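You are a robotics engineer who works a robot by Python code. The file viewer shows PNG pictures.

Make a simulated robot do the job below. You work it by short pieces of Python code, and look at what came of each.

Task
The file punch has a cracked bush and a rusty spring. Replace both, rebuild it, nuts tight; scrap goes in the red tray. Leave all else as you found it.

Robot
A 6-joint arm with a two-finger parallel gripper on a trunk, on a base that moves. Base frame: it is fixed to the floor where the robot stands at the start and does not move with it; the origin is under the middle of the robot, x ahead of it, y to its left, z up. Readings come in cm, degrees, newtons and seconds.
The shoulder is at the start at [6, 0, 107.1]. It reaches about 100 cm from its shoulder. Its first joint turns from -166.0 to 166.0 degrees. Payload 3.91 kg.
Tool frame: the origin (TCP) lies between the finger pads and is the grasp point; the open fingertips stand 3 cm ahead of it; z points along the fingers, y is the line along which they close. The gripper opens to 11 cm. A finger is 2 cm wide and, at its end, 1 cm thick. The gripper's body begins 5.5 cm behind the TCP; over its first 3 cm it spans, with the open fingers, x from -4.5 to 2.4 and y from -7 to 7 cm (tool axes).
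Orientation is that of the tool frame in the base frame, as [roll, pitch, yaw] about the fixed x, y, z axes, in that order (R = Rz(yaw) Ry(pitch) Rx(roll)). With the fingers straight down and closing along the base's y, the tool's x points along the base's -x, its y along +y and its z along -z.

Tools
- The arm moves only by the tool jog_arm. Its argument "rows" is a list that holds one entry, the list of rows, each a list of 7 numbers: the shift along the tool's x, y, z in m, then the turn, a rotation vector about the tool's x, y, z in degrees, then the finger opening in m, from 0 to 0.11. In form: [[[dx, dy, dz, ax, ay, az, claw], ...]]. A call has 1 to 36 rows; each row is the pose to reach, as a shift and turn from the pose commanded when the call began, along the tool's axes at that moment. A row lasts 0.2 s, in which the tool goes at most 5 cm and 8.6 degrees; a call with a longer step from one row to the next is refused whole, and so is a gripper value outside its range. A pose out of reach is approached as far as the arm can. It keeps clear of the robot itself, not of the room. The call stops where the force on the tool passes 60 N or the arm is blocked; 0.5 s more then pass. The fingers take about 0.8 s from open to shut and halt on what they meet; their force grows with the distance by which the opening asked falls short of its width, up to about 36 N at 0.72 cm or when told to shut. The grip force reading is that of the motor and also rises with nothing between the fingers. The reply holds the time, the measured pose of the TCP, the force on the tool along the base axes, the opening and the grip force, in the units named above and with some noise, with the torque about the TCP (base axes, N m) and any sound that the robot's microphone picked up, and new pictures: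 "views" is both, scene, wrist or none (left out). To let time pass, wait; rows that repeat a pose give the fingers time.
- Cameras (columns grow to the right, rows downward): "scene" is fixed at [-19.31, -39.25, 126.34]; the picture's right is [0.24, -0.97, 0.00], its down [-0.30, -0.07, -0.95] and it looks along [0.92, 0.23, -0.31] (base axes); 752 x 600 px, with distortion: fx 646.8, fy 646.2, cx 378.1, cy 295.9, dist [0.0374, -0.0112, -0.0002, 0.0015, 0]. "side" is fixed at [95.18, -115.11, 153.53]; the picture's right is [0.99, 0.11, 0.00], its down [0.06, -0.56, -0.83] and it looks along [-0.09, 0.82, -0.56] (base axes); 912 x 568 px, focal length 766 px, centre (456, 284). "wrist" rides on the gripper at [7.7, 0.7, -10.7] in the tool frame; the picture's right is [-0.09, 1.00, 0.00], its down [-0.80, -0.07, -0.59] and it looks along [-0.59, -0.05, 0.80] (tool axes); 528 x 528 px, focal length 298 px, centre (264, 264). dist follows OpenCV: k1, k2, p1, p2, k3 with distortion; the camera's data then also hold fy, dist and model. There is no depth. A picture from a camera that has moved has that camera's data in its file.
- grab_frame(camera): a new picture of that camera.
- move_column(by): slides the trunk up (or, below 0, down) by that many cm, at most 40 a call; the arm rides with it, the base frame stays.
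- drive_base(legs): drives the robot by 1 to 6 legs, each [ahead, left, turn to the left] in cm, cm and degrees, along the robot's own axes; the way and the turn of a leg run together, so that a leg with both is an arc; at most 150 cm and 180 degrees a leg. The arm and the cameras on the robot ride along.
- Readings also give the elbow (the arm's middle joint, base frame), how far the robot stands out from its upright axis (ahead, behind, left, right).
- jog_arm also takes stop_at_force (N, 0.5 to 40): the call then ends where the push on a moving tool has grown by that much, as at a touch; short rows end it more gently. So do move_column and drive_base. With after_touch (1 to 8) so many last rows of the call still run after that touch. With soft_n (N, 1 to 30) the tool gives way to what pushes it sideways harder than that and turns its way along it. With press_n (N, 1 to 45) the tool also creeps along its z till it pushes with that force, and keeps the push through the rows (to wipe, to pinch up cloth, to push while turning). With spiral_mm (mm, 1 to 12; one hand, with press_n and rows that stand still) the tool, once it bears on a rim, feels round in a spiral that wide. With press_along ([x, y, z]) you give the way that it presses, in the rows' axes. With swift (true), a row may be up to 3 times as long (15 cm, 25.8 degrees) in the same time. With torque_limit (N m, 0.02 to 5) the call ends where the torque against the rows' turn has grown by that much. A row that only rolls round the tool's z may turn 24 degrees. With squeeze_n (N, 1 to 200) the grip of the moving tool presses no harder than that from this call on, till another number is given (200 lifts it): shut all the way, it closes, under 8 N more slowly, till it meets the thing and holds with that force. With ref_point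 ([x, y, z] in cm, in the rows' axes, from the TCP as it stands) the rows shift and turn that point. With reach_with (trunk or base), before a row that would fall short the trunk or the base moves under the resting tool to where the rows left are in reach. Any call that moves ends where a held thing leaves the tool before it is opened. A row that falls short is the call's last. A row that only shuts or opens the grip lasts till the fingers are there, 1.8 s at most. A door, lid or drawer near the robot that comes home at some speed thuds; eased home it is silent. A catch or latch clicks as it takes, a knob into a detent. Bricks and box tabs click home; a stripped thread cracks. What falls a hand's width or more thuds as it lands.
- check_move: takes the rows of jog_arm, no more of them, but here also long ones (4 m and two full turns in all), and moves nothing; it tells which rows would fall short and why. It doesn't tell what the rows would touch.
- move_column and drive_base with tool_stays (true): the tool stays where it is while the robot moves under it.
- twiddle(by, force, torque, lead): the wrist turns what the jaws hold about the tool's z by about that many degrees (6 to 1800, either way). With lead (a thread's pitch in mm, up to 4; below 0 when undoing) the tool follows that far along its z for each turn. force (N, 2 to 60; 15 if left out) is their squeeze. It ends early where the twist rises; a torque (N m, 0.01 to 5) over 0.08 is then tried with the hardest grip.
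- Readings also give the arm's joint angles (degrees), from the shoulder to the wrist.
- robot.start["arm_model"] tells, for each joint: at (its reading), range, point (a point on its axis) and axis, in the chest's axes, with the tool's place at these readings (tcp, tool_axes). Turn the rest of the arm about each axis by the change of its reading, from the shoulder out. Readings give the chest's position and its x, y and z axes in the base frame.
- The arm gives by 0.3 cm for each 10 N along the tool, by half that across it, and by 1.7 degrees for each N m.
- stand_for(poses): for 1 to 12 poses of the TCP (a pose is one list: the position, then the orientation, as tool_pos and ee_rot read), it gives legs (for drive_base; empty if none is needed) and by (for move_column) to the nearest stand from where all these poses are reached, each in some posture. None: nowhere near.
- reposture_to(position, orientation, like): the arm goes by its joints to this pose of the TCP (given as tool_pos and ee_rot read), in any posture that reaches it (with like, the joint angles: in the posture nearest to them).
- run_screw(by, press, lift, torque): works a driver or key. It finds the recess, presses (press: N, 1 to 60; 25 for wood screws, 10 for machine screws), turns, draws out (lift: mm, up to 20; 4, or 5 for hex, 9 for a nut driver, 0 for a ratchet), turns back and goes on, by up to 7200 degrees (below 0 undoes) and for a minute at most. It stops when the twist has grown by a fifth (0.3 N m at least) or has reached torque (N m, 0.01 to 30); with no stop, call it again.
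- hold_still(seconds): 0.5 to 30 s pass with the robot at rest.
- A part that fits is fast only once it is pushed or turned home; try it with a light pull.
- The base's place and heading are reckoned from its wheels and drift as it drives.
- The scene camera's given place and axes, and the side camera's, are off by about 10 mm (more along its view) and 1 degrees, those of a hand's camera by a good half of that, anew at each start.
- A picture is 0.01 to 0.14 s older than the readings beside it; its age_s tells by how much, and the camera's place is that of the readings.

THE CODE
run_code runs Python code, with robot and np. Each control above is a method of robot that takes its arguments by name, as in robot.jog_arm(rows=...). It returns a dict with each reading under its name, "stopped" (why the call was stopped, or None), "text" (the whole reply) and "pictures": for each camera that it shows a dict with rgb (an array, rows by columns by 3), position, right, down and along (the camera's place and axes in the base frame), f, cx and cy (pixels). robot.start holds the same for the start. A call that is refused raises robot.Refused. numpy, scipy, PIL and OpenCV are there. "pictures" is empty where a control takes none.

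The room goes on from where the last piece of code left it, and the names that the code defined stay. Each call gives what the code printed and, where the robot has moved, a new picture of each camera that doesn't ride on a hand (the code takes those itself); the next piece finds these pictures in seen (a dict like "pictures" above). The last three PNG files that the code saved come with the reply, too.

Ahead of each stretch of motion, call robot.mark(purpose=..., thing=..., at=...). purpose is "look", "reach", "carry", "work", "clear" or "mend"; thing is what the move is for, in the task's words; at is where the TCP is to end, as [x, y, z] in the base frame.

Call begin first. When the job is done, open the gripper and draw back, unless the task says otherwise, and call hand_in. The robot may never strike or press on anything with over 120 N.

Request:
begin()

```text
The code runs in /workdir/runs/start0.
clock: 0.0
tool_pos: [48.5, 14.77, 109.87]
ee_rot: [179.9, -0.1, 180.0]
force: [-0.5, 0.0, 0.0]
moment: [0.01, 0.02, -0.04]
opening: 11.0
grip_force: 0.0
joint angles: [-27.7, 23.8, 0.0, 88.1, 0.0, 68.1, 27.7]
elbow: [17.47, 5.87, 148.64]
trunk travel left (down, up): [-48.6, 5.4]
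robot x, y, heading: [0.18, -0.2, 0.2]
stands out: [53.2, 28.0, 28.0, 28.0]
chest position: [0.06, 0.02, 107.05]
chest axes: [[1.0, 0.0, -0.0007], [0.0, 1.0, -0.0005], [0.0007, 0.0005, 1.0]]
at 0 s; pictures: scene, side
```

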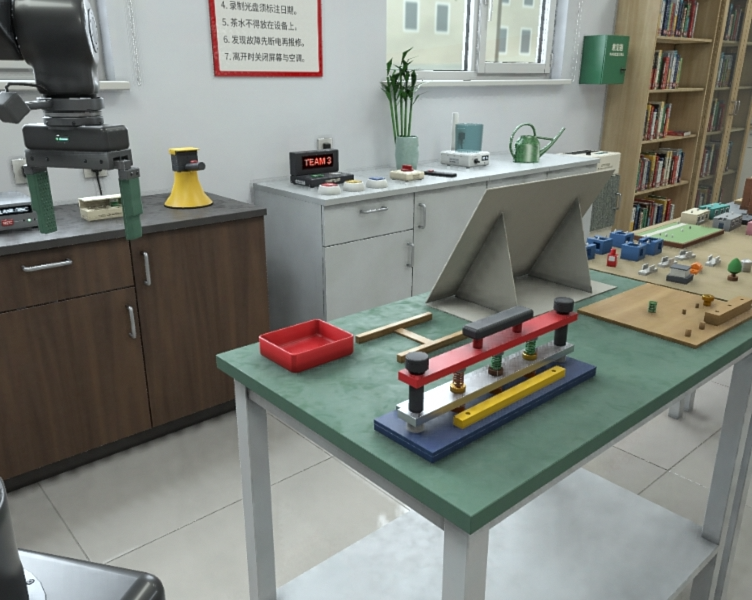

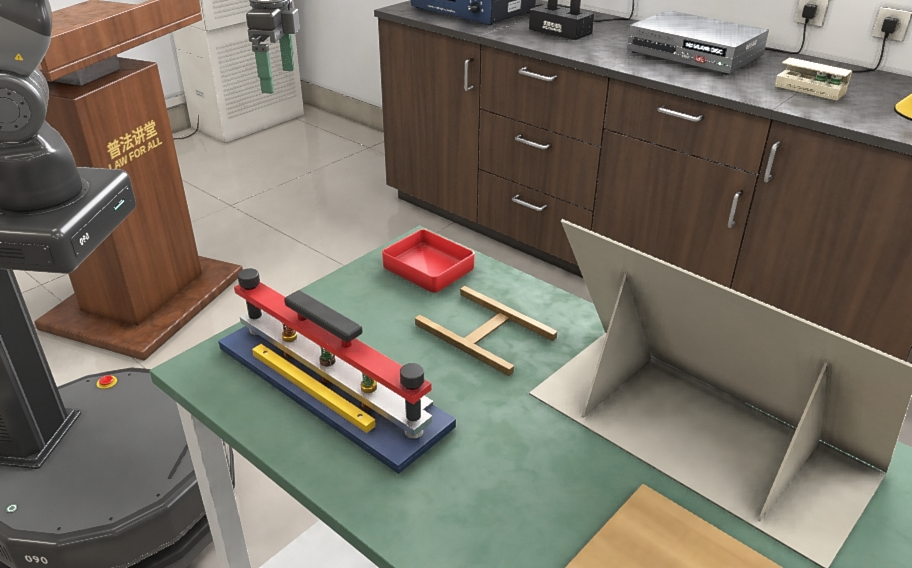

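```python
import os, json
from PIL import Image
print(os.getcwd(), os.listdir('.'))
for k,v in robot.start.items():
    if k!='pictures': print(k, v)
for k,p in robot.start['pictures'].items():
    print(k, {a:b for a,b in p.items() if a!='rgb'})
print([m for m in dir(robot) if not m.startswith('_')])
def crop(p, box, s, name):
    rgb = p['rgb'] if isinstance(p,dict) else p
    im=Image.fromarray(rgb).crop(box); im=im.resize((int(im.width*s),int(im.height*s)),Image.LANCZOS); im.save(name)
P0=robot.start['pictures']
crop(P0['scene'],(360,270,620,470),5,'a.png')
crop(P0['side'],(200,250,480,480),4.5,'b.png')
crop(P0['scene'],(560,190,752,360),6,'c.png')
```

```text
/workdir/runs/start0 ['now.json', '.link', '.new', '.mark', '.shown', 'printed.txt', 'pics']
stopped None
text clock: 0.0
tool_pos: [48.5, 14.77, 109.87]
ee_rot: [179.9, -0.1, 180.0]
force: [-0.5, 0.0, 0.0]
moment: [0.01, 0.02, -0.04]
opening: 11.0
grip_force: 0.0
joint angles: [-27.7, 23.8, 0.0, 88.1, 0.0, 68.1, 27.7]
elbow: [17.47, 5.87, 148.64]
trunk travel left (down, up): [-48.6, 5.4]
robot x, y, heading: [0.18, -0.2, 0.2]
stands out: [53.2, 28.0, 28.0, 28.0]
chest position: [0.06, 0.02, 107.05]
chest axes: [[1.0, 0.0, -0.0007], [0.0, 1.0, -0.0005], [0.0007, 0.0005, 1.0]]
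clock 0.0
tool_pos [48.5, 14.77, 109.87]
ee_rot [179.9, -0.1, 180.0]
force [-0.5, 0.0, 0.0]
moment [0.01, 0.02, -0.04]
opening 11.0
grip_force 0.0
joint angles [-27.7, 23.8, 0.0, 88.1, 0.0, 68.1, 27.7]
elbow [17.47, 5.87, 148.64]
trunk travel left (down, up) [-48.6, 5.4]
robot x, y, heading [0.18, -0.2, 0.2]
stands out [53.2, 28.0, 28.0, 28.0]
chest position [0.06, 0.02, 107.05]
chest axes [[1.0, 0.0, -0.0007], [0.0, 1.0, -0.0005], [0.0007, 0.0005, 1.0]]
arm_model {'at': [-27.66, 23.8, 0.0, 88.06, 0.0, 68.13, 27.65], 'range': [[-164.0, 164.0], [-84.0, 118.0], [0.0, 0.0], [2.0, 152.0], [-164.0, 164.0], [-115.0, 115.0], [-172.0, 172.0]], 'point': [[5.93, -0.05, -17.98], [5.92, -0.06, 0.02], [10.52, 2.35, 11.82], [17.21, 5.85, 41.39], [25.04, 9.96, 32.47], [48.19, 14.74, 23.37], [48.19, 14.74, 16.37]], 'axis': [[0.0007, 0.0005, -1.0], [-0.4642, 0.8857, 0.0001], [0.0, 0.0, 0.0], [-0.4642, 0.8857, 0.0001], [0.8223, 0.431, -0.3716], [-0.4642, 0.8857, 0.0001], [0.0008, 0.0006, -1.0]], 'slides': [False, False, False, False, False, False, False], 'tcp': [48.2, 14.75, 2.87], 'tool_axes': [[-1.0, -0.0001, -0.0008], [-0.0001, 1.0, 0.0006], [0.0008, 0.0006, -1.0]]}
scene {'position': array([-19.31, -39.25, 126.34]), 'right': array([ 0.2385, -0.9711,  0.    ]), 'down': array([-0.3019, -0.0742, -0.9504]), 'along': array([ 0.923 ,  0.2267, -0.3109]), 'f': 646.8, 'cx': 378.1, 'cy': 295.9, 'fy': 646.2, 'dist': array([ 0.0374, -0.0112, -0.0002,  0.0015,  0.    ]), 'model': 'radial', 'age_s': 0.044}
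wrist {'position': array([ 40.75,  15.61, 120.66]), 'right': array([0.0875, 0.9961, 0.0017]), 'down': array([ 0.8012, -0.0714,  0.5942]), 'along': array([ 0.5919, -0.0507, -0.8044]), 'f': 298.3, 'cx': 264.0, 'cy': 264.0, 'age_s': 0.022}
side {'position': array([  95.18, -115.11,  153.53]), 'right': array([0.9935, 0.1139, 0.    ]), 'down': array([ 0.0642, -0.5603, -0.8258]), 'along': array([-0.094 ,  0.8204, -0.564 ]), 'f': 766.3, 'cx': 456.0, 'cy': 284.0, 'age_s': 0.038}
['Refused', 'start']
at 0 s; pictures: a.png, b.png, c.png
```

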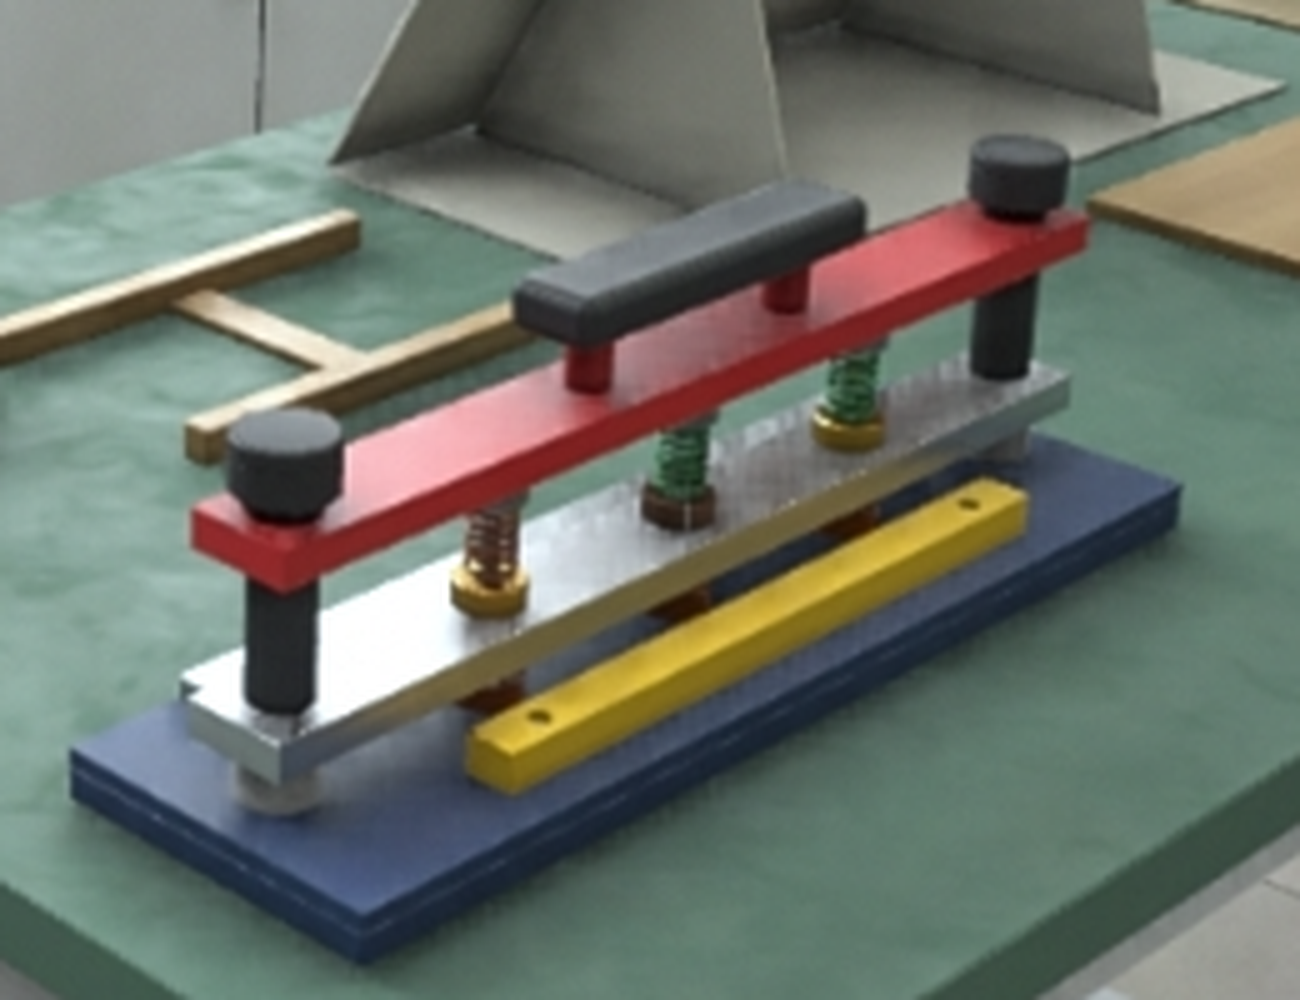

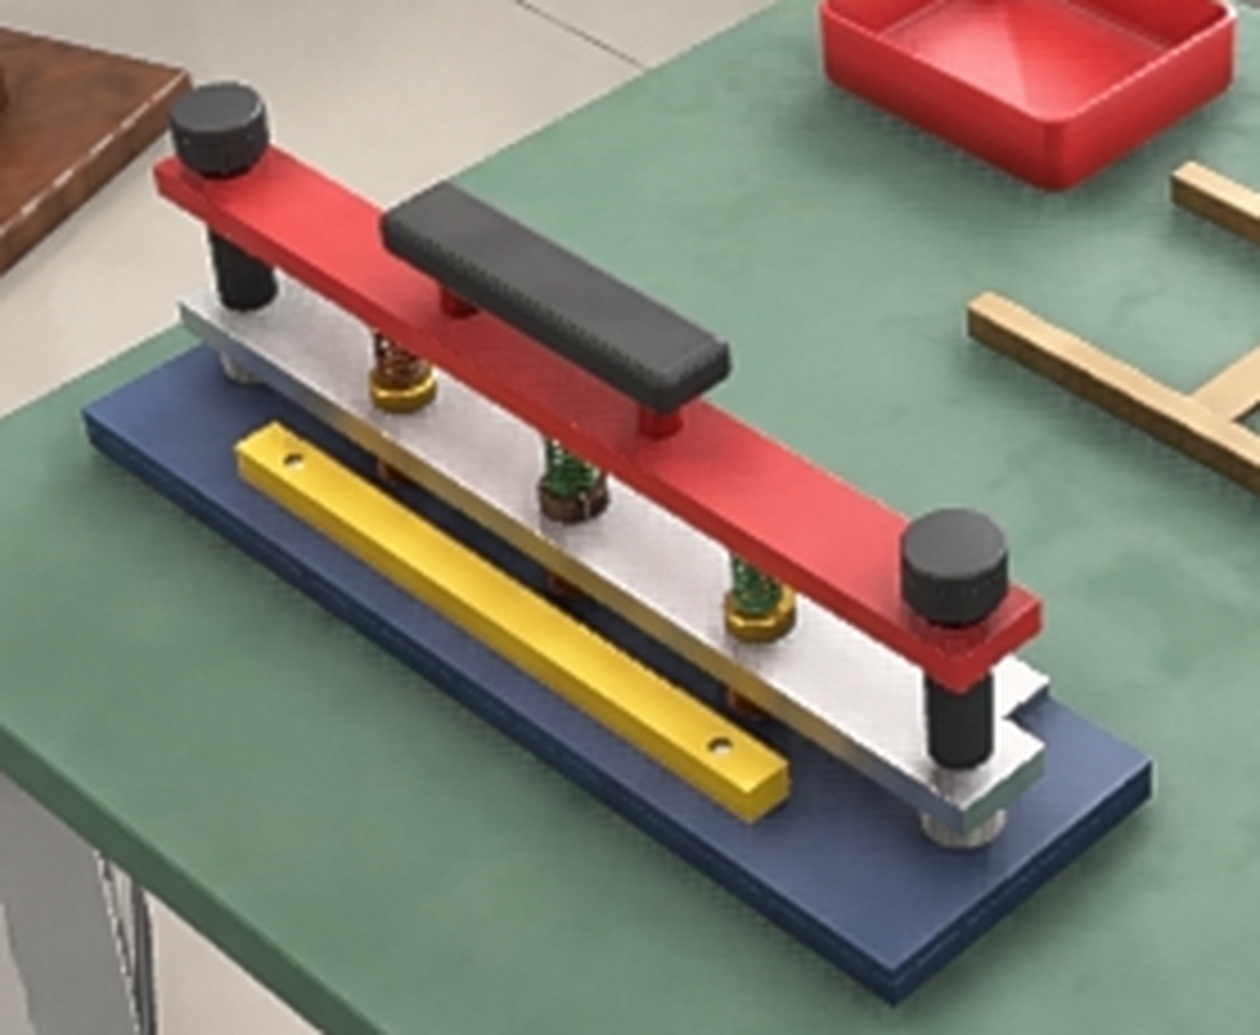

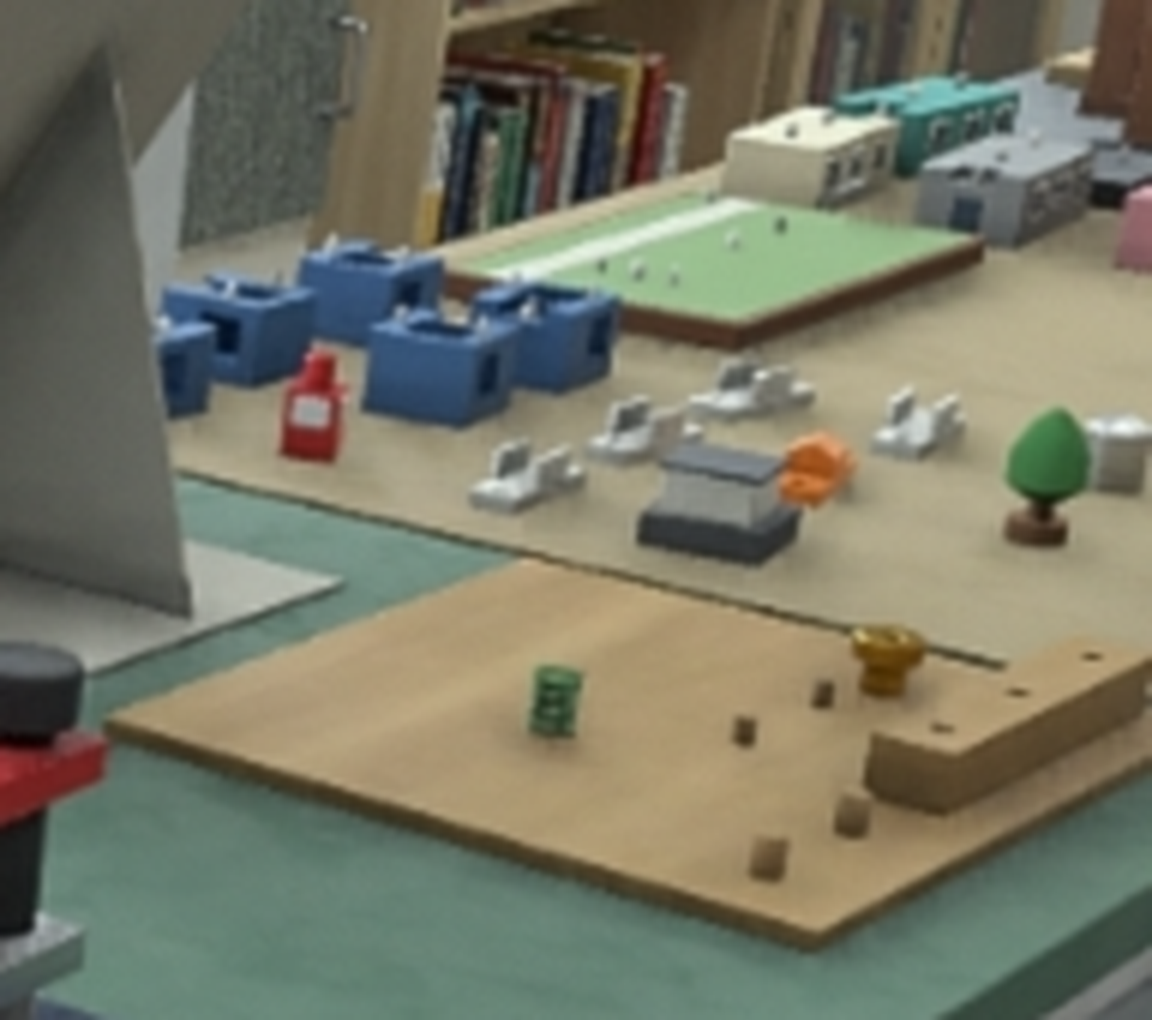

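```python
import cv2
from scipy.spatial.transform import Rotation as Rot
def ray(p,u,v):
    K=np.array([[p['f'],0,p['cx']],[0,p.get('fy',p['f']),p['cy']],[0,0,1.]])
    if 'dist' in p:
        x,y=cv2.undistortPoints(np.array([[[u,v]]],float),K,np.array(p['dist'],float))[0,0]
    else: x,y=(u-p['cx'])/p['f'],(v-p['cy'])/p['f']
    d=np.array(p['right'])*x+np.array(p['down'])*y+np.array(p['along'])
    return np.array(p['position'],float), d/np.linalg.norm(d)
def proj(p,X):
    X=np.atleast_2d(np.array(X,float))-np.array(p['position'])
    c=np.stack([X@np.array(p['right']),X@np.array(p['down']),X@np.array(p['along'])],1)
    K=np.array([[p['f'],0,p['cx']],[0,p.get('fy',p['f']),p['cy']],[0,0,1.]])
    uv,_=cv2.projectPoints(c,np.zeros(3),np.zeros(3),K,np.array(p.get('dist',np.zeros(5)),float))
    return uv[:,0,:].squeeze()
def tri(obs):
    A=np.zeros((3,3));b=np.zeros(3);R=[]
    for p,(u,v) in obs:
        o,d=ray(p,u,v);M=np.eye(3)-np.outer(d,d);A+=M;b+=M@o;R.append((o,d,M))
    X=np.linalg.solve(A,b)
    return X,[round(float(np.linalg.norm(M@(X-o))),2) for o,d,M in R]
def onz(p,u,v,z):
    o,d=ray(p,u,v);return o+d*(z-o[2])/d[2]
np.set_printoptions(precision=2,suppress=True,linewidth=150)
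S,D=P0['scene'],P0['side']
a=lambda u,v:(360+u/5,270+v/5); b=lambda u,v:(200+u/4.5,250+v/4.5)
pts={'nutA':(a(285,430),b(218,108)),'nutB':(a(1020,153),b(953,540)),'baseA_front':(a(362,918),b(83,412)),'baseB_front':(a(1182,487),b(893,968)),
'yh1':(a(540,716),b(293,459)),'yh2':(a(969,504),b(720,745)),'tablecorner':((470,519),(151,371)),'tablecorner2':((217,355),(418,226)),'standcorner':((426,303),(531,392)),'board':((578,310),(643,485)),'standtop':((486,189),(561,219))}
for k,(s,d) in pts.items(): print(k,*tri([(S,s),(D,d)]))
Image.fromarray(P0['wrist']['rgb']).resize((1056,1056),Image.LANCZOS).save('a.png')
crop(P0['side'],(360,200,912,568),2.3,'b.png')
```

```text
nutA [ 55.12 -26.51  92.97] [0.81, 0.81]
nutB [ 82.02 -45.05  93.21] [0.73, 0.73]
baseA_front [ 50.   -29.61  82.46] [0.78, 0.78]
baseB_front [ 81.04 -50.91  82.81] [0.72, 0.72]
yh1 [ 58.5  -32.98  84.  ] [0.78, 0.78]
yh2 [ 74.88 -44.23  84.14] [0.8, 0.8]
tablecorner [ 41.52 -35.13  80.37] [0.63, 0.63]
tablecorner2 [73.58 11.43 80.99] [1.3, 1.3]
standcorner [ 97.58 -24.47  80.83] [6.93, 6.93]
board [110.73 -49.61  82.03] [0.98, 0.98]
standtop [ 98.76 -30.7  107.48] [1.0, 1.0]
at 0 s; pictures: a.png, b.png
```

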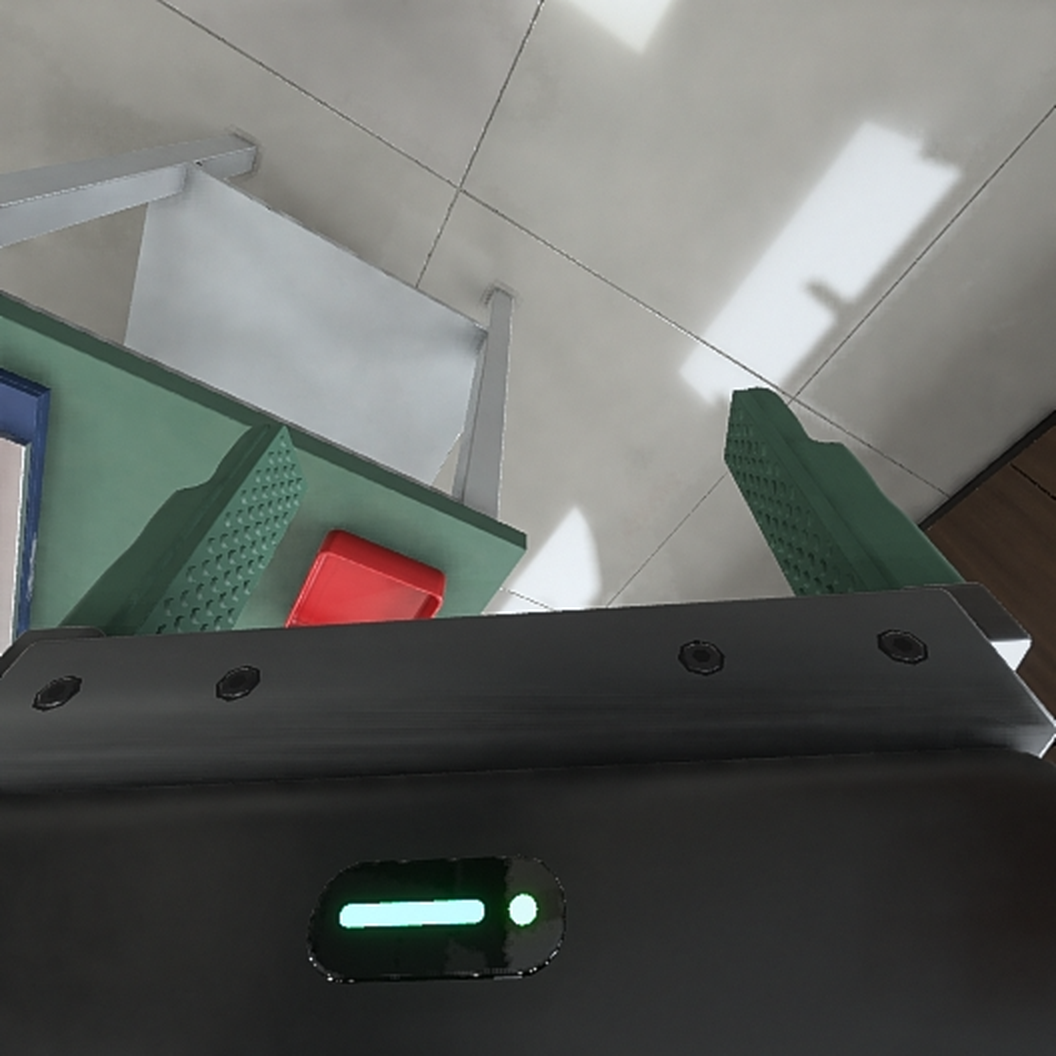

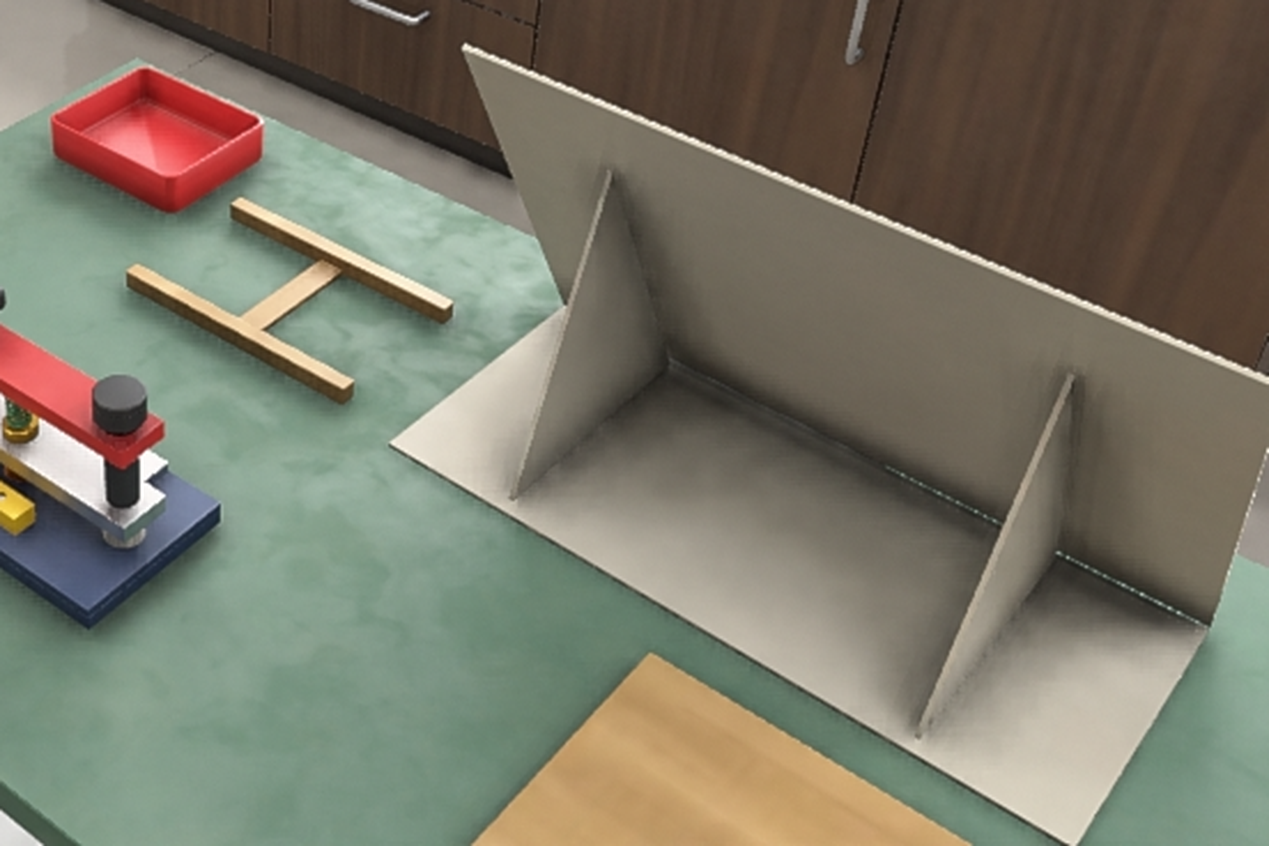

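```python
C0=np.array([41.5,-35.1]); th=np.arctan2(-45.05+26.51,82.02-55.12); U=np.array([np.cos(th),np.sin(th)]); V=np.array([-U[1],U[0]])
print(np.degrees(th))
def uv(X): X=np.array(X); return np.array([(X[:2]-C0)@U,(X[:2]-C0)@V,*X[2:]])
def xy(u,v,z=None): q=C0+u*U+v*V; return q if z is None else np.array([*q,z])
c=lambda u,v:(560+u/6,190+v/6)
# table plane as each camera sees it
for n,s in {'corner':(470,519),'corner2':(217,355),'edge':(752,346)}.items(): print(n,uv(onz(S,*s,80.0)),uv(onz(S,*s,81.0)))
zb=81.6
for n,s in {'boardcorner':c(105,718),'boardfront':c(820,932),'boardfar':c(530,562),'spring':c(553,735),'peg1':c(744,741),'peg2':c(822,703),'bush':c(884,692),'tp1':c(768,875),'tp2':c(850,832),'rack0':c(940,810),'rack1':c(866,790)}.items(): print(n,uv(onz(S,*s,zb)))
for n,(s,d) in {'tray_n':((296,357),(383,251)),'tray_e':((353,336),(435,276)),'tray_f':((317,319),(474,253)),'tray_w':((260,337),(422,229)),'H1':((399,356),(417,318)),'H2':((358,336),(463,288)),'H3':((430,313),(555,333))}.items(): X,e=tri([(S,s),(D,d)]);print(n,uv(X),e)
for k,(s,d) in pts.items(): print(k,uv(tri([(S,s),(D,d)])[0]))
print('robot',uv([0,0]),'side',uv(D['position']),'scene',uv(S['position']))
# floor that the two cameras see
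for n,p in (('S',S),('D',D)):
    H,W=p['rgb'].shape[:2]
    print(n,[uv(onz(p,x,y,0))[:2] for x,y in ((0,H),(W/2,H),(W,H),(W,H*0.6),(0,H*0.6))])
crop(S,(400,330,752,600),3,'a.png')
```

```text
-34.57536231296155
corner [ 0.7   1.11 80.  ] [-0.34  0.27 81.  ]
corner2 [ 1.99 61.64 80.  ] [ 0.92 59.49 81.  ]
edge [78.1  -0.02 80.  ] [75.38 -0.84 81.  ]
boardcorner [68.   29.87 81.6 ]
boardfront [66.78  5.2  81.6 ]
boardfar [96.55 29.17 81.6 ]
spring [77.79 18.85 81.6 ]
peg1 [81.99 14.32 81.6 ]
peg2 [87.93 14.33 81.6 ]
bush [90.72 13.43 81.6 ]
tp1 [70.25  8.27 81.6 ]
tp2 [75.89  8.23 81.6 ]
rack0 [80.05  7.2  81.6 ]
rack1 [80.18  9.56 81.6 ]
tray_n [ 5.92 41.57 84.21] [0.82, 0.82]
tray_e [17.99 41.74 84.43] [0.99, 0.99]
tray_f [17.94 51.81 84.49] [1.31, 1.31]
tray_w [ 5.68 51.69 84.41] [1.12, 1.12]
H1 [21.51 33.78 82.18] [1.12, 1.12]
H2 [21.65 44.64 82.42] [1.19, 1.19]
H3 [40.17 44.61 82.48] [1.16, 1.16]
nutA [ 6.34 14.81 92.97]
nutB [39.01 14.8  93.21]
baseA_front [ 3.89  9.35 82.46]
baseB_front [41.53  9.42 82.81]
yh1 [12.8  11.39 84.  ]
yh2 [32.67 11.43 84.14]
tablecorner [ 0.04 -0.01 80.37]
tablecorner2 [ 0.01 56.52 80.99]
standcorner [40.14 40.57 80.83]
board [65.24 27.34 82.03]
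standtop [ 44.65  36.12 107.48]
robot [-54.09   5.35] side [ 89.6  -35.42 153.53] scene [-47.71 -37.93 126.34]
S [array([-30.13, 127.77]), array([41.36, 63.2 ]), array([113.89,   0.21]), array([276.65,  58.68]), array([  7.89, 297.19])]
D [array([-61.07, -22.47]), array([18.04, 46.58]), array([ 97.15, 115.63]), array([ 73.11, 205.72]), array([-147.07,   13.54])]
at 0 s; pictures: a.png
```

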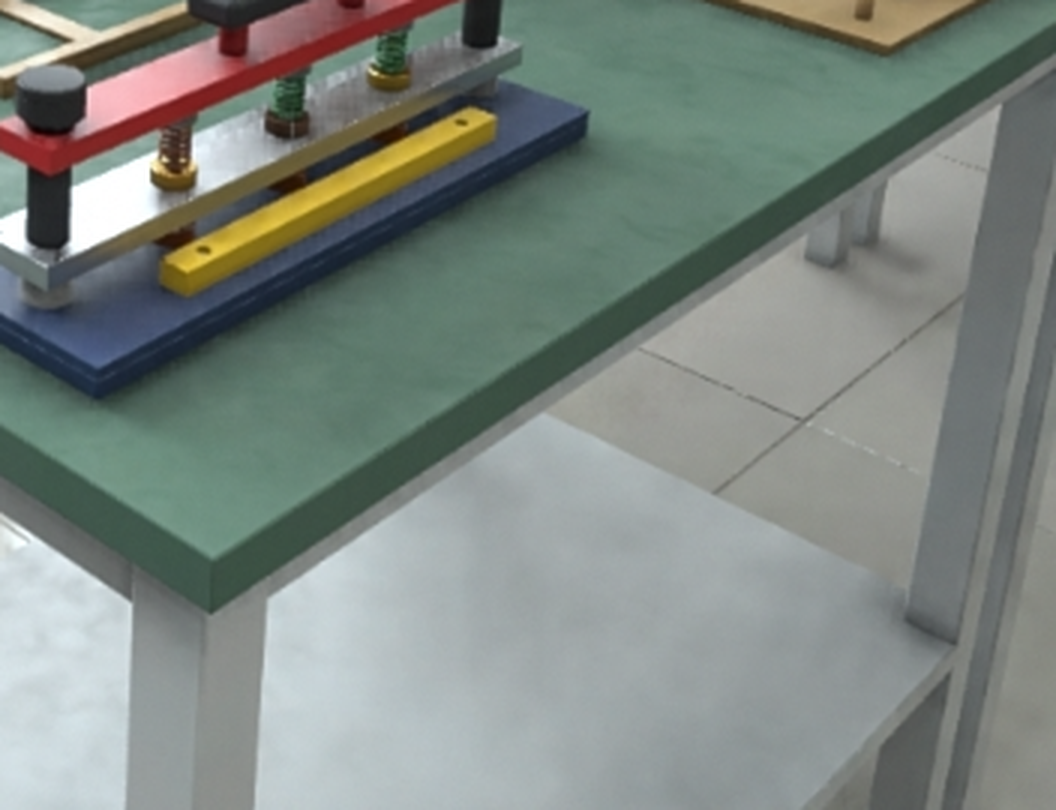

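```python
def leg_to(cur, tgt_xy, tgt_head):
    x,y,h=cur; h=np.radians(h); d=np.array(tgt_xy)-np.array([x,y])
    d=np.array([[np.cos(h),np.sin(h)],[-np.sin(h),np.cos(h)]])@d
    t=np.radians(tgt_head)-h
    if abs(t)>1e-4:
        Vm=np.array([[np.sin(t),-(1-np.cos(t))],[1-np.cos(t),np.sin(t)]])/t
        d=np.linalg.solve(Vm,d)
    return [float(d[0]),float(d[1]),float(np.degrees(t))]
HEAD=np.degrees(th)+90
l1=leg_to(robot.start['robot x, y, heading'],xy(-8,-41),HEAD); print(l1, xy(-8,-41))
robot.mark(purpose='reach',thing='file punch',at=[float(q) for q in xy(21,16,109.9)])
r=robot.drive_base(legs=[l1]); print(r['text'])
print(uv(r['robot x, y, heading'][:2]))
print({k:{a:b for a,b in p.items() if a!='rgb'} for k,p in r['pictures'].items()})
```

```text
[-20.56166857458339, -64.53049544389798, 55.22463768703845] [ 11.65 -64.32]
clock: 3.8
tool_pos: [26.51, -15.5, 109.85]
ee_rot: [-179.9, -0.1, -124.5]
force: [-0.1, 0.1, 0.4]
moment: [-0.01, -0.04, 0.03]
opening: 11.0
grip_force: 0.1
joint angles: [-27.7, 23.8, 0.0, 88.1, 0.0, 68.2, 27.7]
elbow: [16.65, -46.14, 148.64]
trunk travel left (down, up): [-48.6, 5.4]
robot x, y, heading: [11.26, -63.63, 55.3]
stands out: [53.2, 28.0, 28.0, 28.0]
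chest position: [11.47, -63.66, 107.07]
chest axes: [[0.5667, 0.8239, -0.0009], [-0.8239, 0.5667, -0.0009], [-0.0002, 0.0012, 1.0]]
cut short: leg 1
[ -8.71 -40.65]
{'scene': {'position': array([-19.31, -39.25, 126.34]), 'right': array([ 0.24, -0.97,  0.  ]), 'down': array([-0.3 , -0.07, -0.95]), 'along': array([ 0.92,  0.23, -0.31]), 'f': 646.8, 'cx': 378.1, 'cy': 295.9, 'fy': 646.2, 'dist': array([ 0.04, -0.01, -0.  ,  0.  ,  0.  ]), 'model': 'radial', 'age_s': 0.042}}
at 4 s; pictures: scene, side
```

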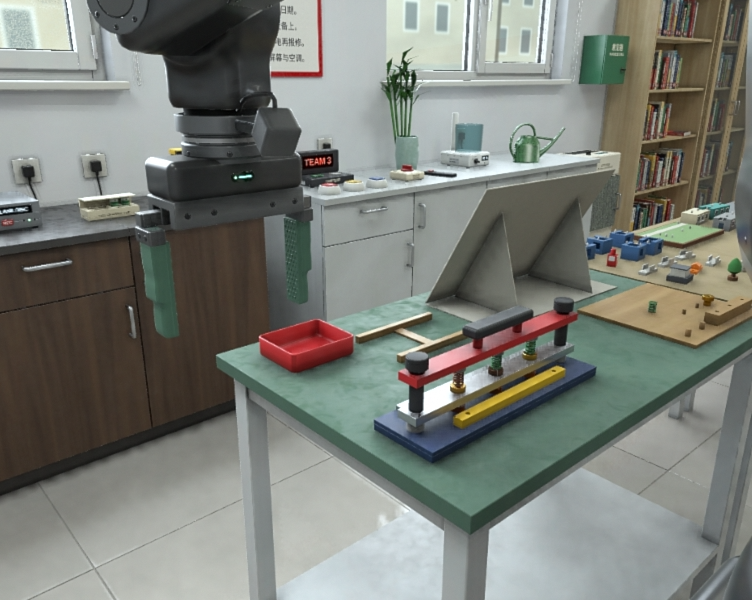

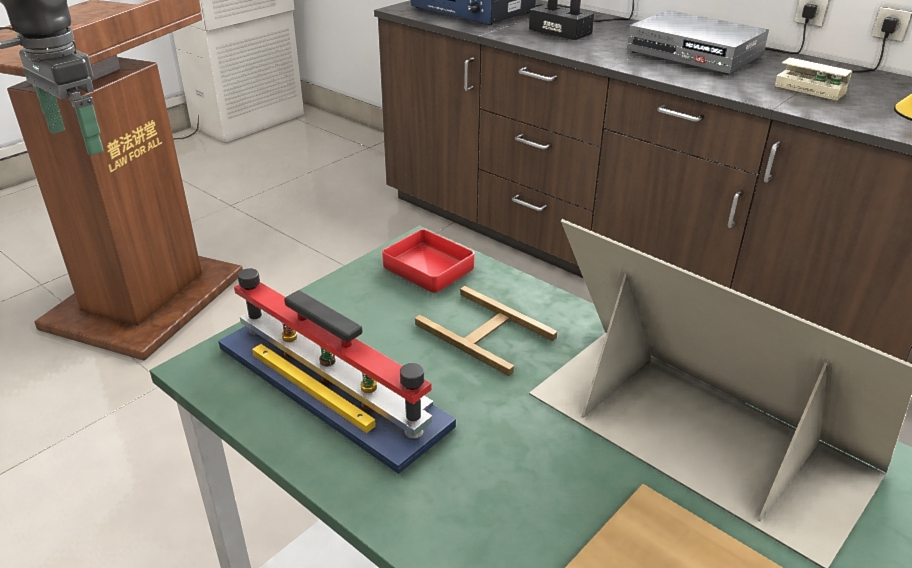

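```python
print(r['stopped'], {k:v for k,v in r.items() if k not in ('pictures','text')}.keys(), r.get('cut short'))
l2=leg_to(r['robot x, y, heading'],xy(36,-32.5),r['robot x, y, heading'][2]); print(l2)
robot.mark(purpose='reach',thing='file punch',at=[float(q) for q in xy(21,16,109.9)])
r=robot.drive_base(legs=[l2]); print(r['text'],r['stopped'])
print(uv(r['robot x, y, heading'][:2]), uv(r['tool_pos']))
g=robot.grab_frame(camera='wrist'); print(g['text'])
W1=g['pictures']['wrist']
Image.fromarray(W1['rgb']).resize((1056,1056),Image.LANCZOS).save('a.png')
```

```text
None dict_keys(['stopped', 'clock', 'tool_pos', 'ee_rot', 'force', 'moment', 'opening', 'grip_force', 'joint angles', 'elbow', 'trunk travel left (down, up)', 'robot x, y, heading', 'stands out', 'chest position', 'chest axes', 'cut short']) leg 1
[8.249171282305266, -44.690704249198106, 0.0]
clock: 7.0
tool_pos: [29.84, -16.79, 109.97]
ee_rot: [-179.9, -0.1, -124.5]
force: [0.4, 0.3, -0.2]
moment: [-0.03, 0.0, 0.01]
opening: 11.0
grip_force: 0.1
joint angles: [-27.7, 23.8, 0.0, 88.1, 0.0, 68.2, 27.7]
elbow: [19.68, -47.49, 148.56]
trunk travel left (down, up): [-48.6, 5.4]
robot x, y, heading: [14.74, -64.83, 55.6]
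stands out: [53.2, 28.0, 28.0, 28.0]
chest position: [14.82, -64.97, 107.09]
chest axes: [[0.5664, 0.8241, -0.0007], [-0.8241, 0.5664, -0.0005], [0.0, 0.0009, 1.0]]
stops so far: 1
stopped in leg 1: the robot was blocked (the scanner: something stands in the base's way); the commanded pose is now the measured one stopped in leg 1: the robot was blocked (the scanner: something stands in the base's way); the commanded pose is now the measured one
[ -5.16 -39.67] [-19.99   8.46 109.97]
taken
at 7 s; pictures: scene, side, a.png
```

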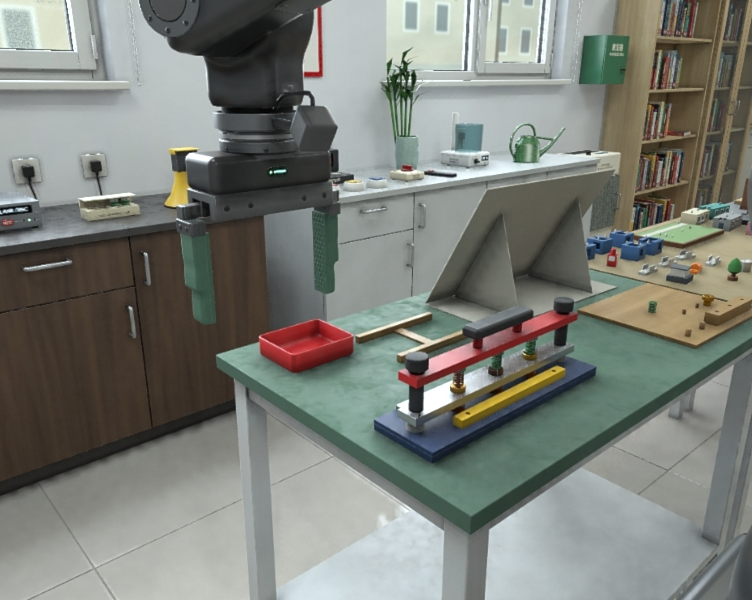

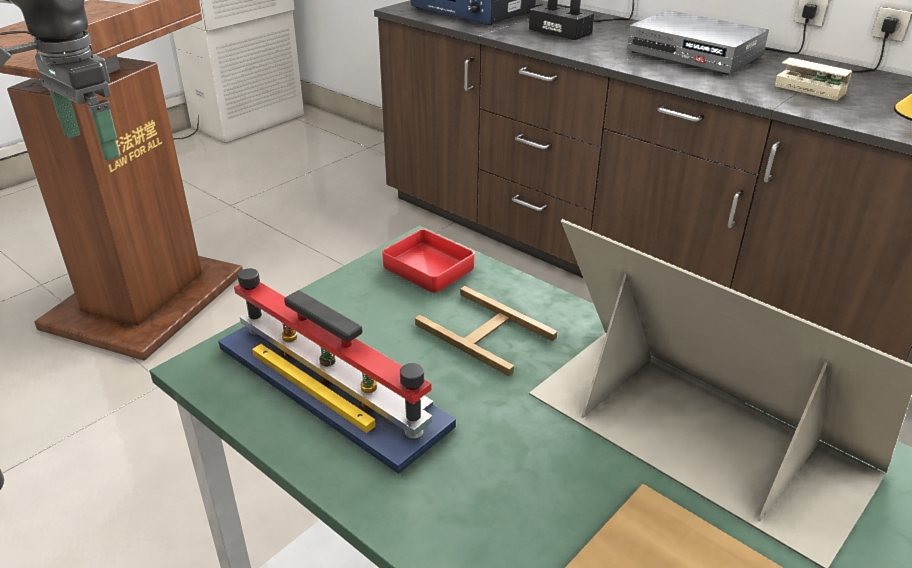

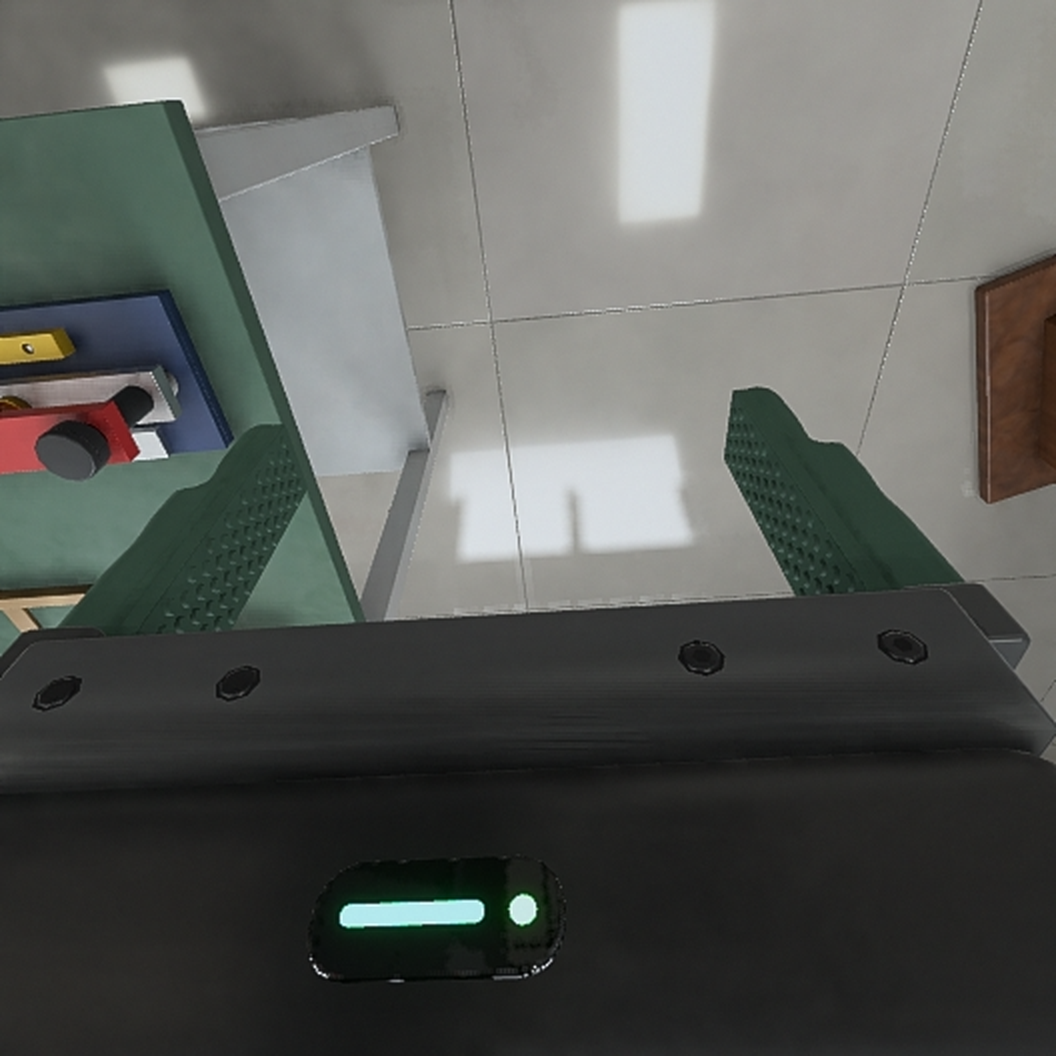

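```python
from scipy.spatial.transform import Slerp
def R_of(rpy): return Rot.from_euler('xyz',rpy,degrees=True)
THD=np.degrees(th)
def Rdown(look,tilt=0.0):
    """fingers down; the hand camera looks toward table heading `look` (0=+u, 90=+v); tilt swings the fingers that way"""
    return Rot.from_euler('z',THD+look,degrees=True)*Rot.from_euler('y',-tilt,degrees=True)*R_of([180,0,180])
class St: pass
st=St()
def sync(r):
    st.p=np.array(r['tool_pos'],float); st.R=R_of(r['ee_rot']); st.last=r
sync(r); st.claw=11.0
def row(p,R,claw):
    d=st.R.inv().apply(np.array(p)-st.p)/100; a=(st.R.inv()*R).as_rotvec(degrees=True)
    return [*map(float,d),*map(float,a),float(np.clip(claw/100,0,0.11))]
def plan(wps,R=None,claw=None,v=4.4,w=8.0,blend=4.0,rot_span=(0,1),claw_span=(0,1),acc=1.6):
    """rounded polyline through wps, eased; the turn and the finger change are spread along it"""
    R=st.R if R is None else R; claw=st.claw if claw is None else claw
    P=[st.p]+[np.array(q,float) for q in wps]; pts=[P[0]]
    bl=blend if hasattr(blend,'__len__') else [blend]*len(P)
    for i in range(1,len(P)-1):
        a_,b_=P[i-1]-P[i],P[i+1]-P[i]; la,lb=np.linalg.norm(a_),np.linalg.norm(b_)
        ra=min(bl[i-1],la*(0.95 if i==1 else 0.5)); rb=min(bl[i-1],lb*(0.95 if i==len(P)-2 else 0.5))
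        A,B=P[i]+a_/max(la,1e-9)*ra,P[i]+b_/max(lb,1e-9)*rb
        for t in np.linspace(0,1,12): pts.append((1-t)**2*A+2*t*(1-t)*P[i]+t*t*B)
    pts.append(P[-1]); pts=np.array(pts)
    s=np.r_[0,np.cumsum(np.linalg.norm(np.diff(pts,axis=0),axis=1)+1e-9)]; L=s[-1]
    rv=(st.R.inv()*R).as_rotvec(); ang=np.degrees(np.linalg.norm(rv))
    N=2001; f=np.linspace(0,1,N); fr=np.clip((f-rot_span[0])/(rot_span[1]-rot_span[0]),0,1)
    dt=np.maximum(L/(N-1)/v,np.diff(fr)*ang/w)
    if L>0.01:
        sm=(f[1:]+f[:-1])/2*L; vl=np.sqrt(2*acc*np.minimum(sm,L-sm)); dt=np.maximum(dt,L/(N-1)/vl)
    T=np.r_[0,np.cumsum(dt)]; n=max(1,int(np.ceil(T[-1]-1e-6))); out=[]
    for k in range(1,n+1):
        ff=np.interp(k/n*T[-1],T,f) if T[-1]>0 else 1.0
        p=np.array([np.interp(ff*L,s,pts[:,j]) for j in range(3)])
        a=np.clip((ff-rot_span[0])/(rot_span[1]-rot_span[0]),0,1); c_=np.clip((ff-claw_span[0])/(claw_span[1]-claw_span[0]),0,1)
        out.append((p,st.R*Rot.from_rotvec(rv*a),st.claw+(claw-st.claw)*c_))
    return out
def brief(r):
    print('t',r['clock'],'uvz',uv(r['tool_pos']),'rot',r['ee_rot'],'F',r['force'],'M',r['moment'],'open',r['opening'],'grip',r['grip_force'],'stop:',r['stopped'],
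          {k:v for k,v in r.items() if k not in ('stopped','clock','tool_pos','ee_rot','force','moment','opening','grip_force','joint angles','elbow','trunk travel left (down, up)','robot x, y, heading','stands out','chest position','chest axes','text','pictures')})
def run(poses,quiet=False,**kw):
    for i in range(0,len(poses),36):
        ch=poses[i:i+36]
        r=robot.jog_arm(rows=[[row(*q) for q in ch]],**kw)
        st.last=r; st.claw=ch[-1][2]
        if r['stopped'] or any(k in kw for k in ('press_n','soft_n')): sync(r)
        else: st.p,st.R=ch[-1][0],ch[-1][1]
        if r['stopped']: break
    if not quiet: brief(r)
    return r
PICS={}
def snap(name,cam='wrist',s=2,save=True):
    p=robot.grab_frame(camera=cam)['pictures'][cam]; PICS[name]=p
    if save: Image.fromarray(p['rgb']).resize((p['rgb'].shape[1]*s,p['rgb'].shape[0]*s),Image.LANCZOS).save(name+'.png')
    return p
def mark(purpose,thing,at): robot.mark(purpose=purpose,thing=thing,at=[float(q) for q in at])
print(Rdown(90).as_euler('xyz',degrees=True))
tgt=xy(8,-7,117); pl=plan([tgt],Rdown(-20,15))
print(len(pl)); print(robot.check_move(rows=[[row(*q) for q in pl]])['text'])
```

```text
[-180.      0.   -124.58]
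16
every row is in reach
at 7 s; pictures: scene, side
```

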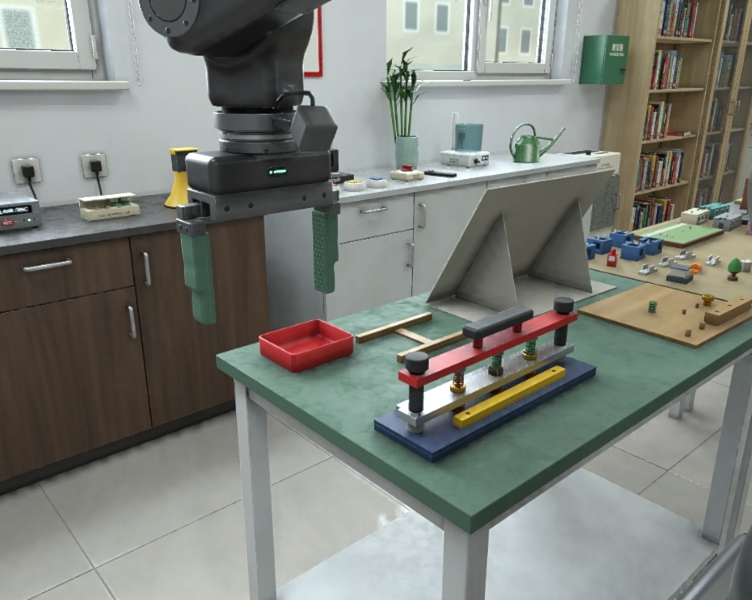

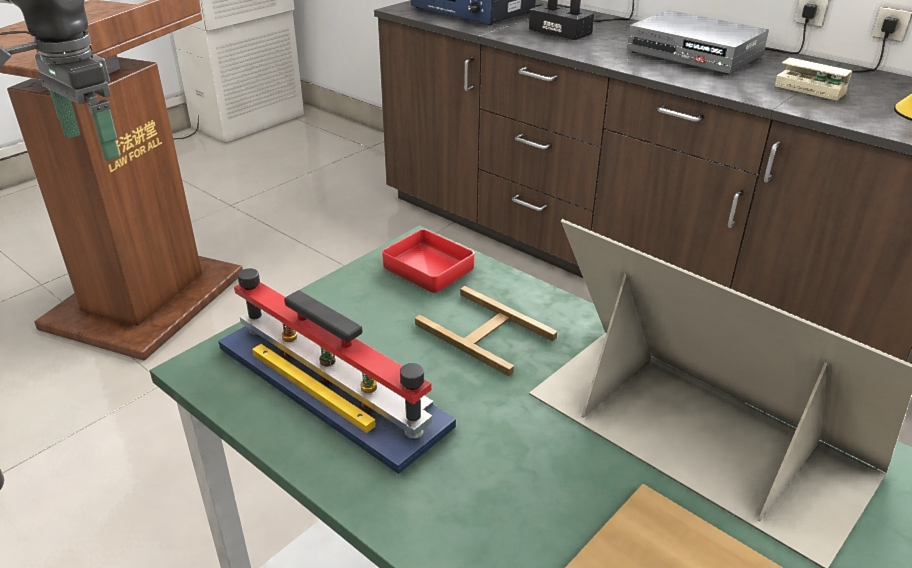

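```python
mark('look','floor beside the table, where the base was stopped',tgt)
r=run(pl); p=snap('w2')
```

```text
t 10.7 uvz [  8.11  -7.03 116.82] rot [179.8, 15.0, 125.2] F [-0.4, -0.1, -0.4] M [-0.03, -0.03, -0.04] open 11.0 grip 0.0 stop: None {"joints allow a turn about the tool's z of": [60.0, -280.0], 'stops so far': 1}
at 11 s; pictures: scene, side, w2.png
```

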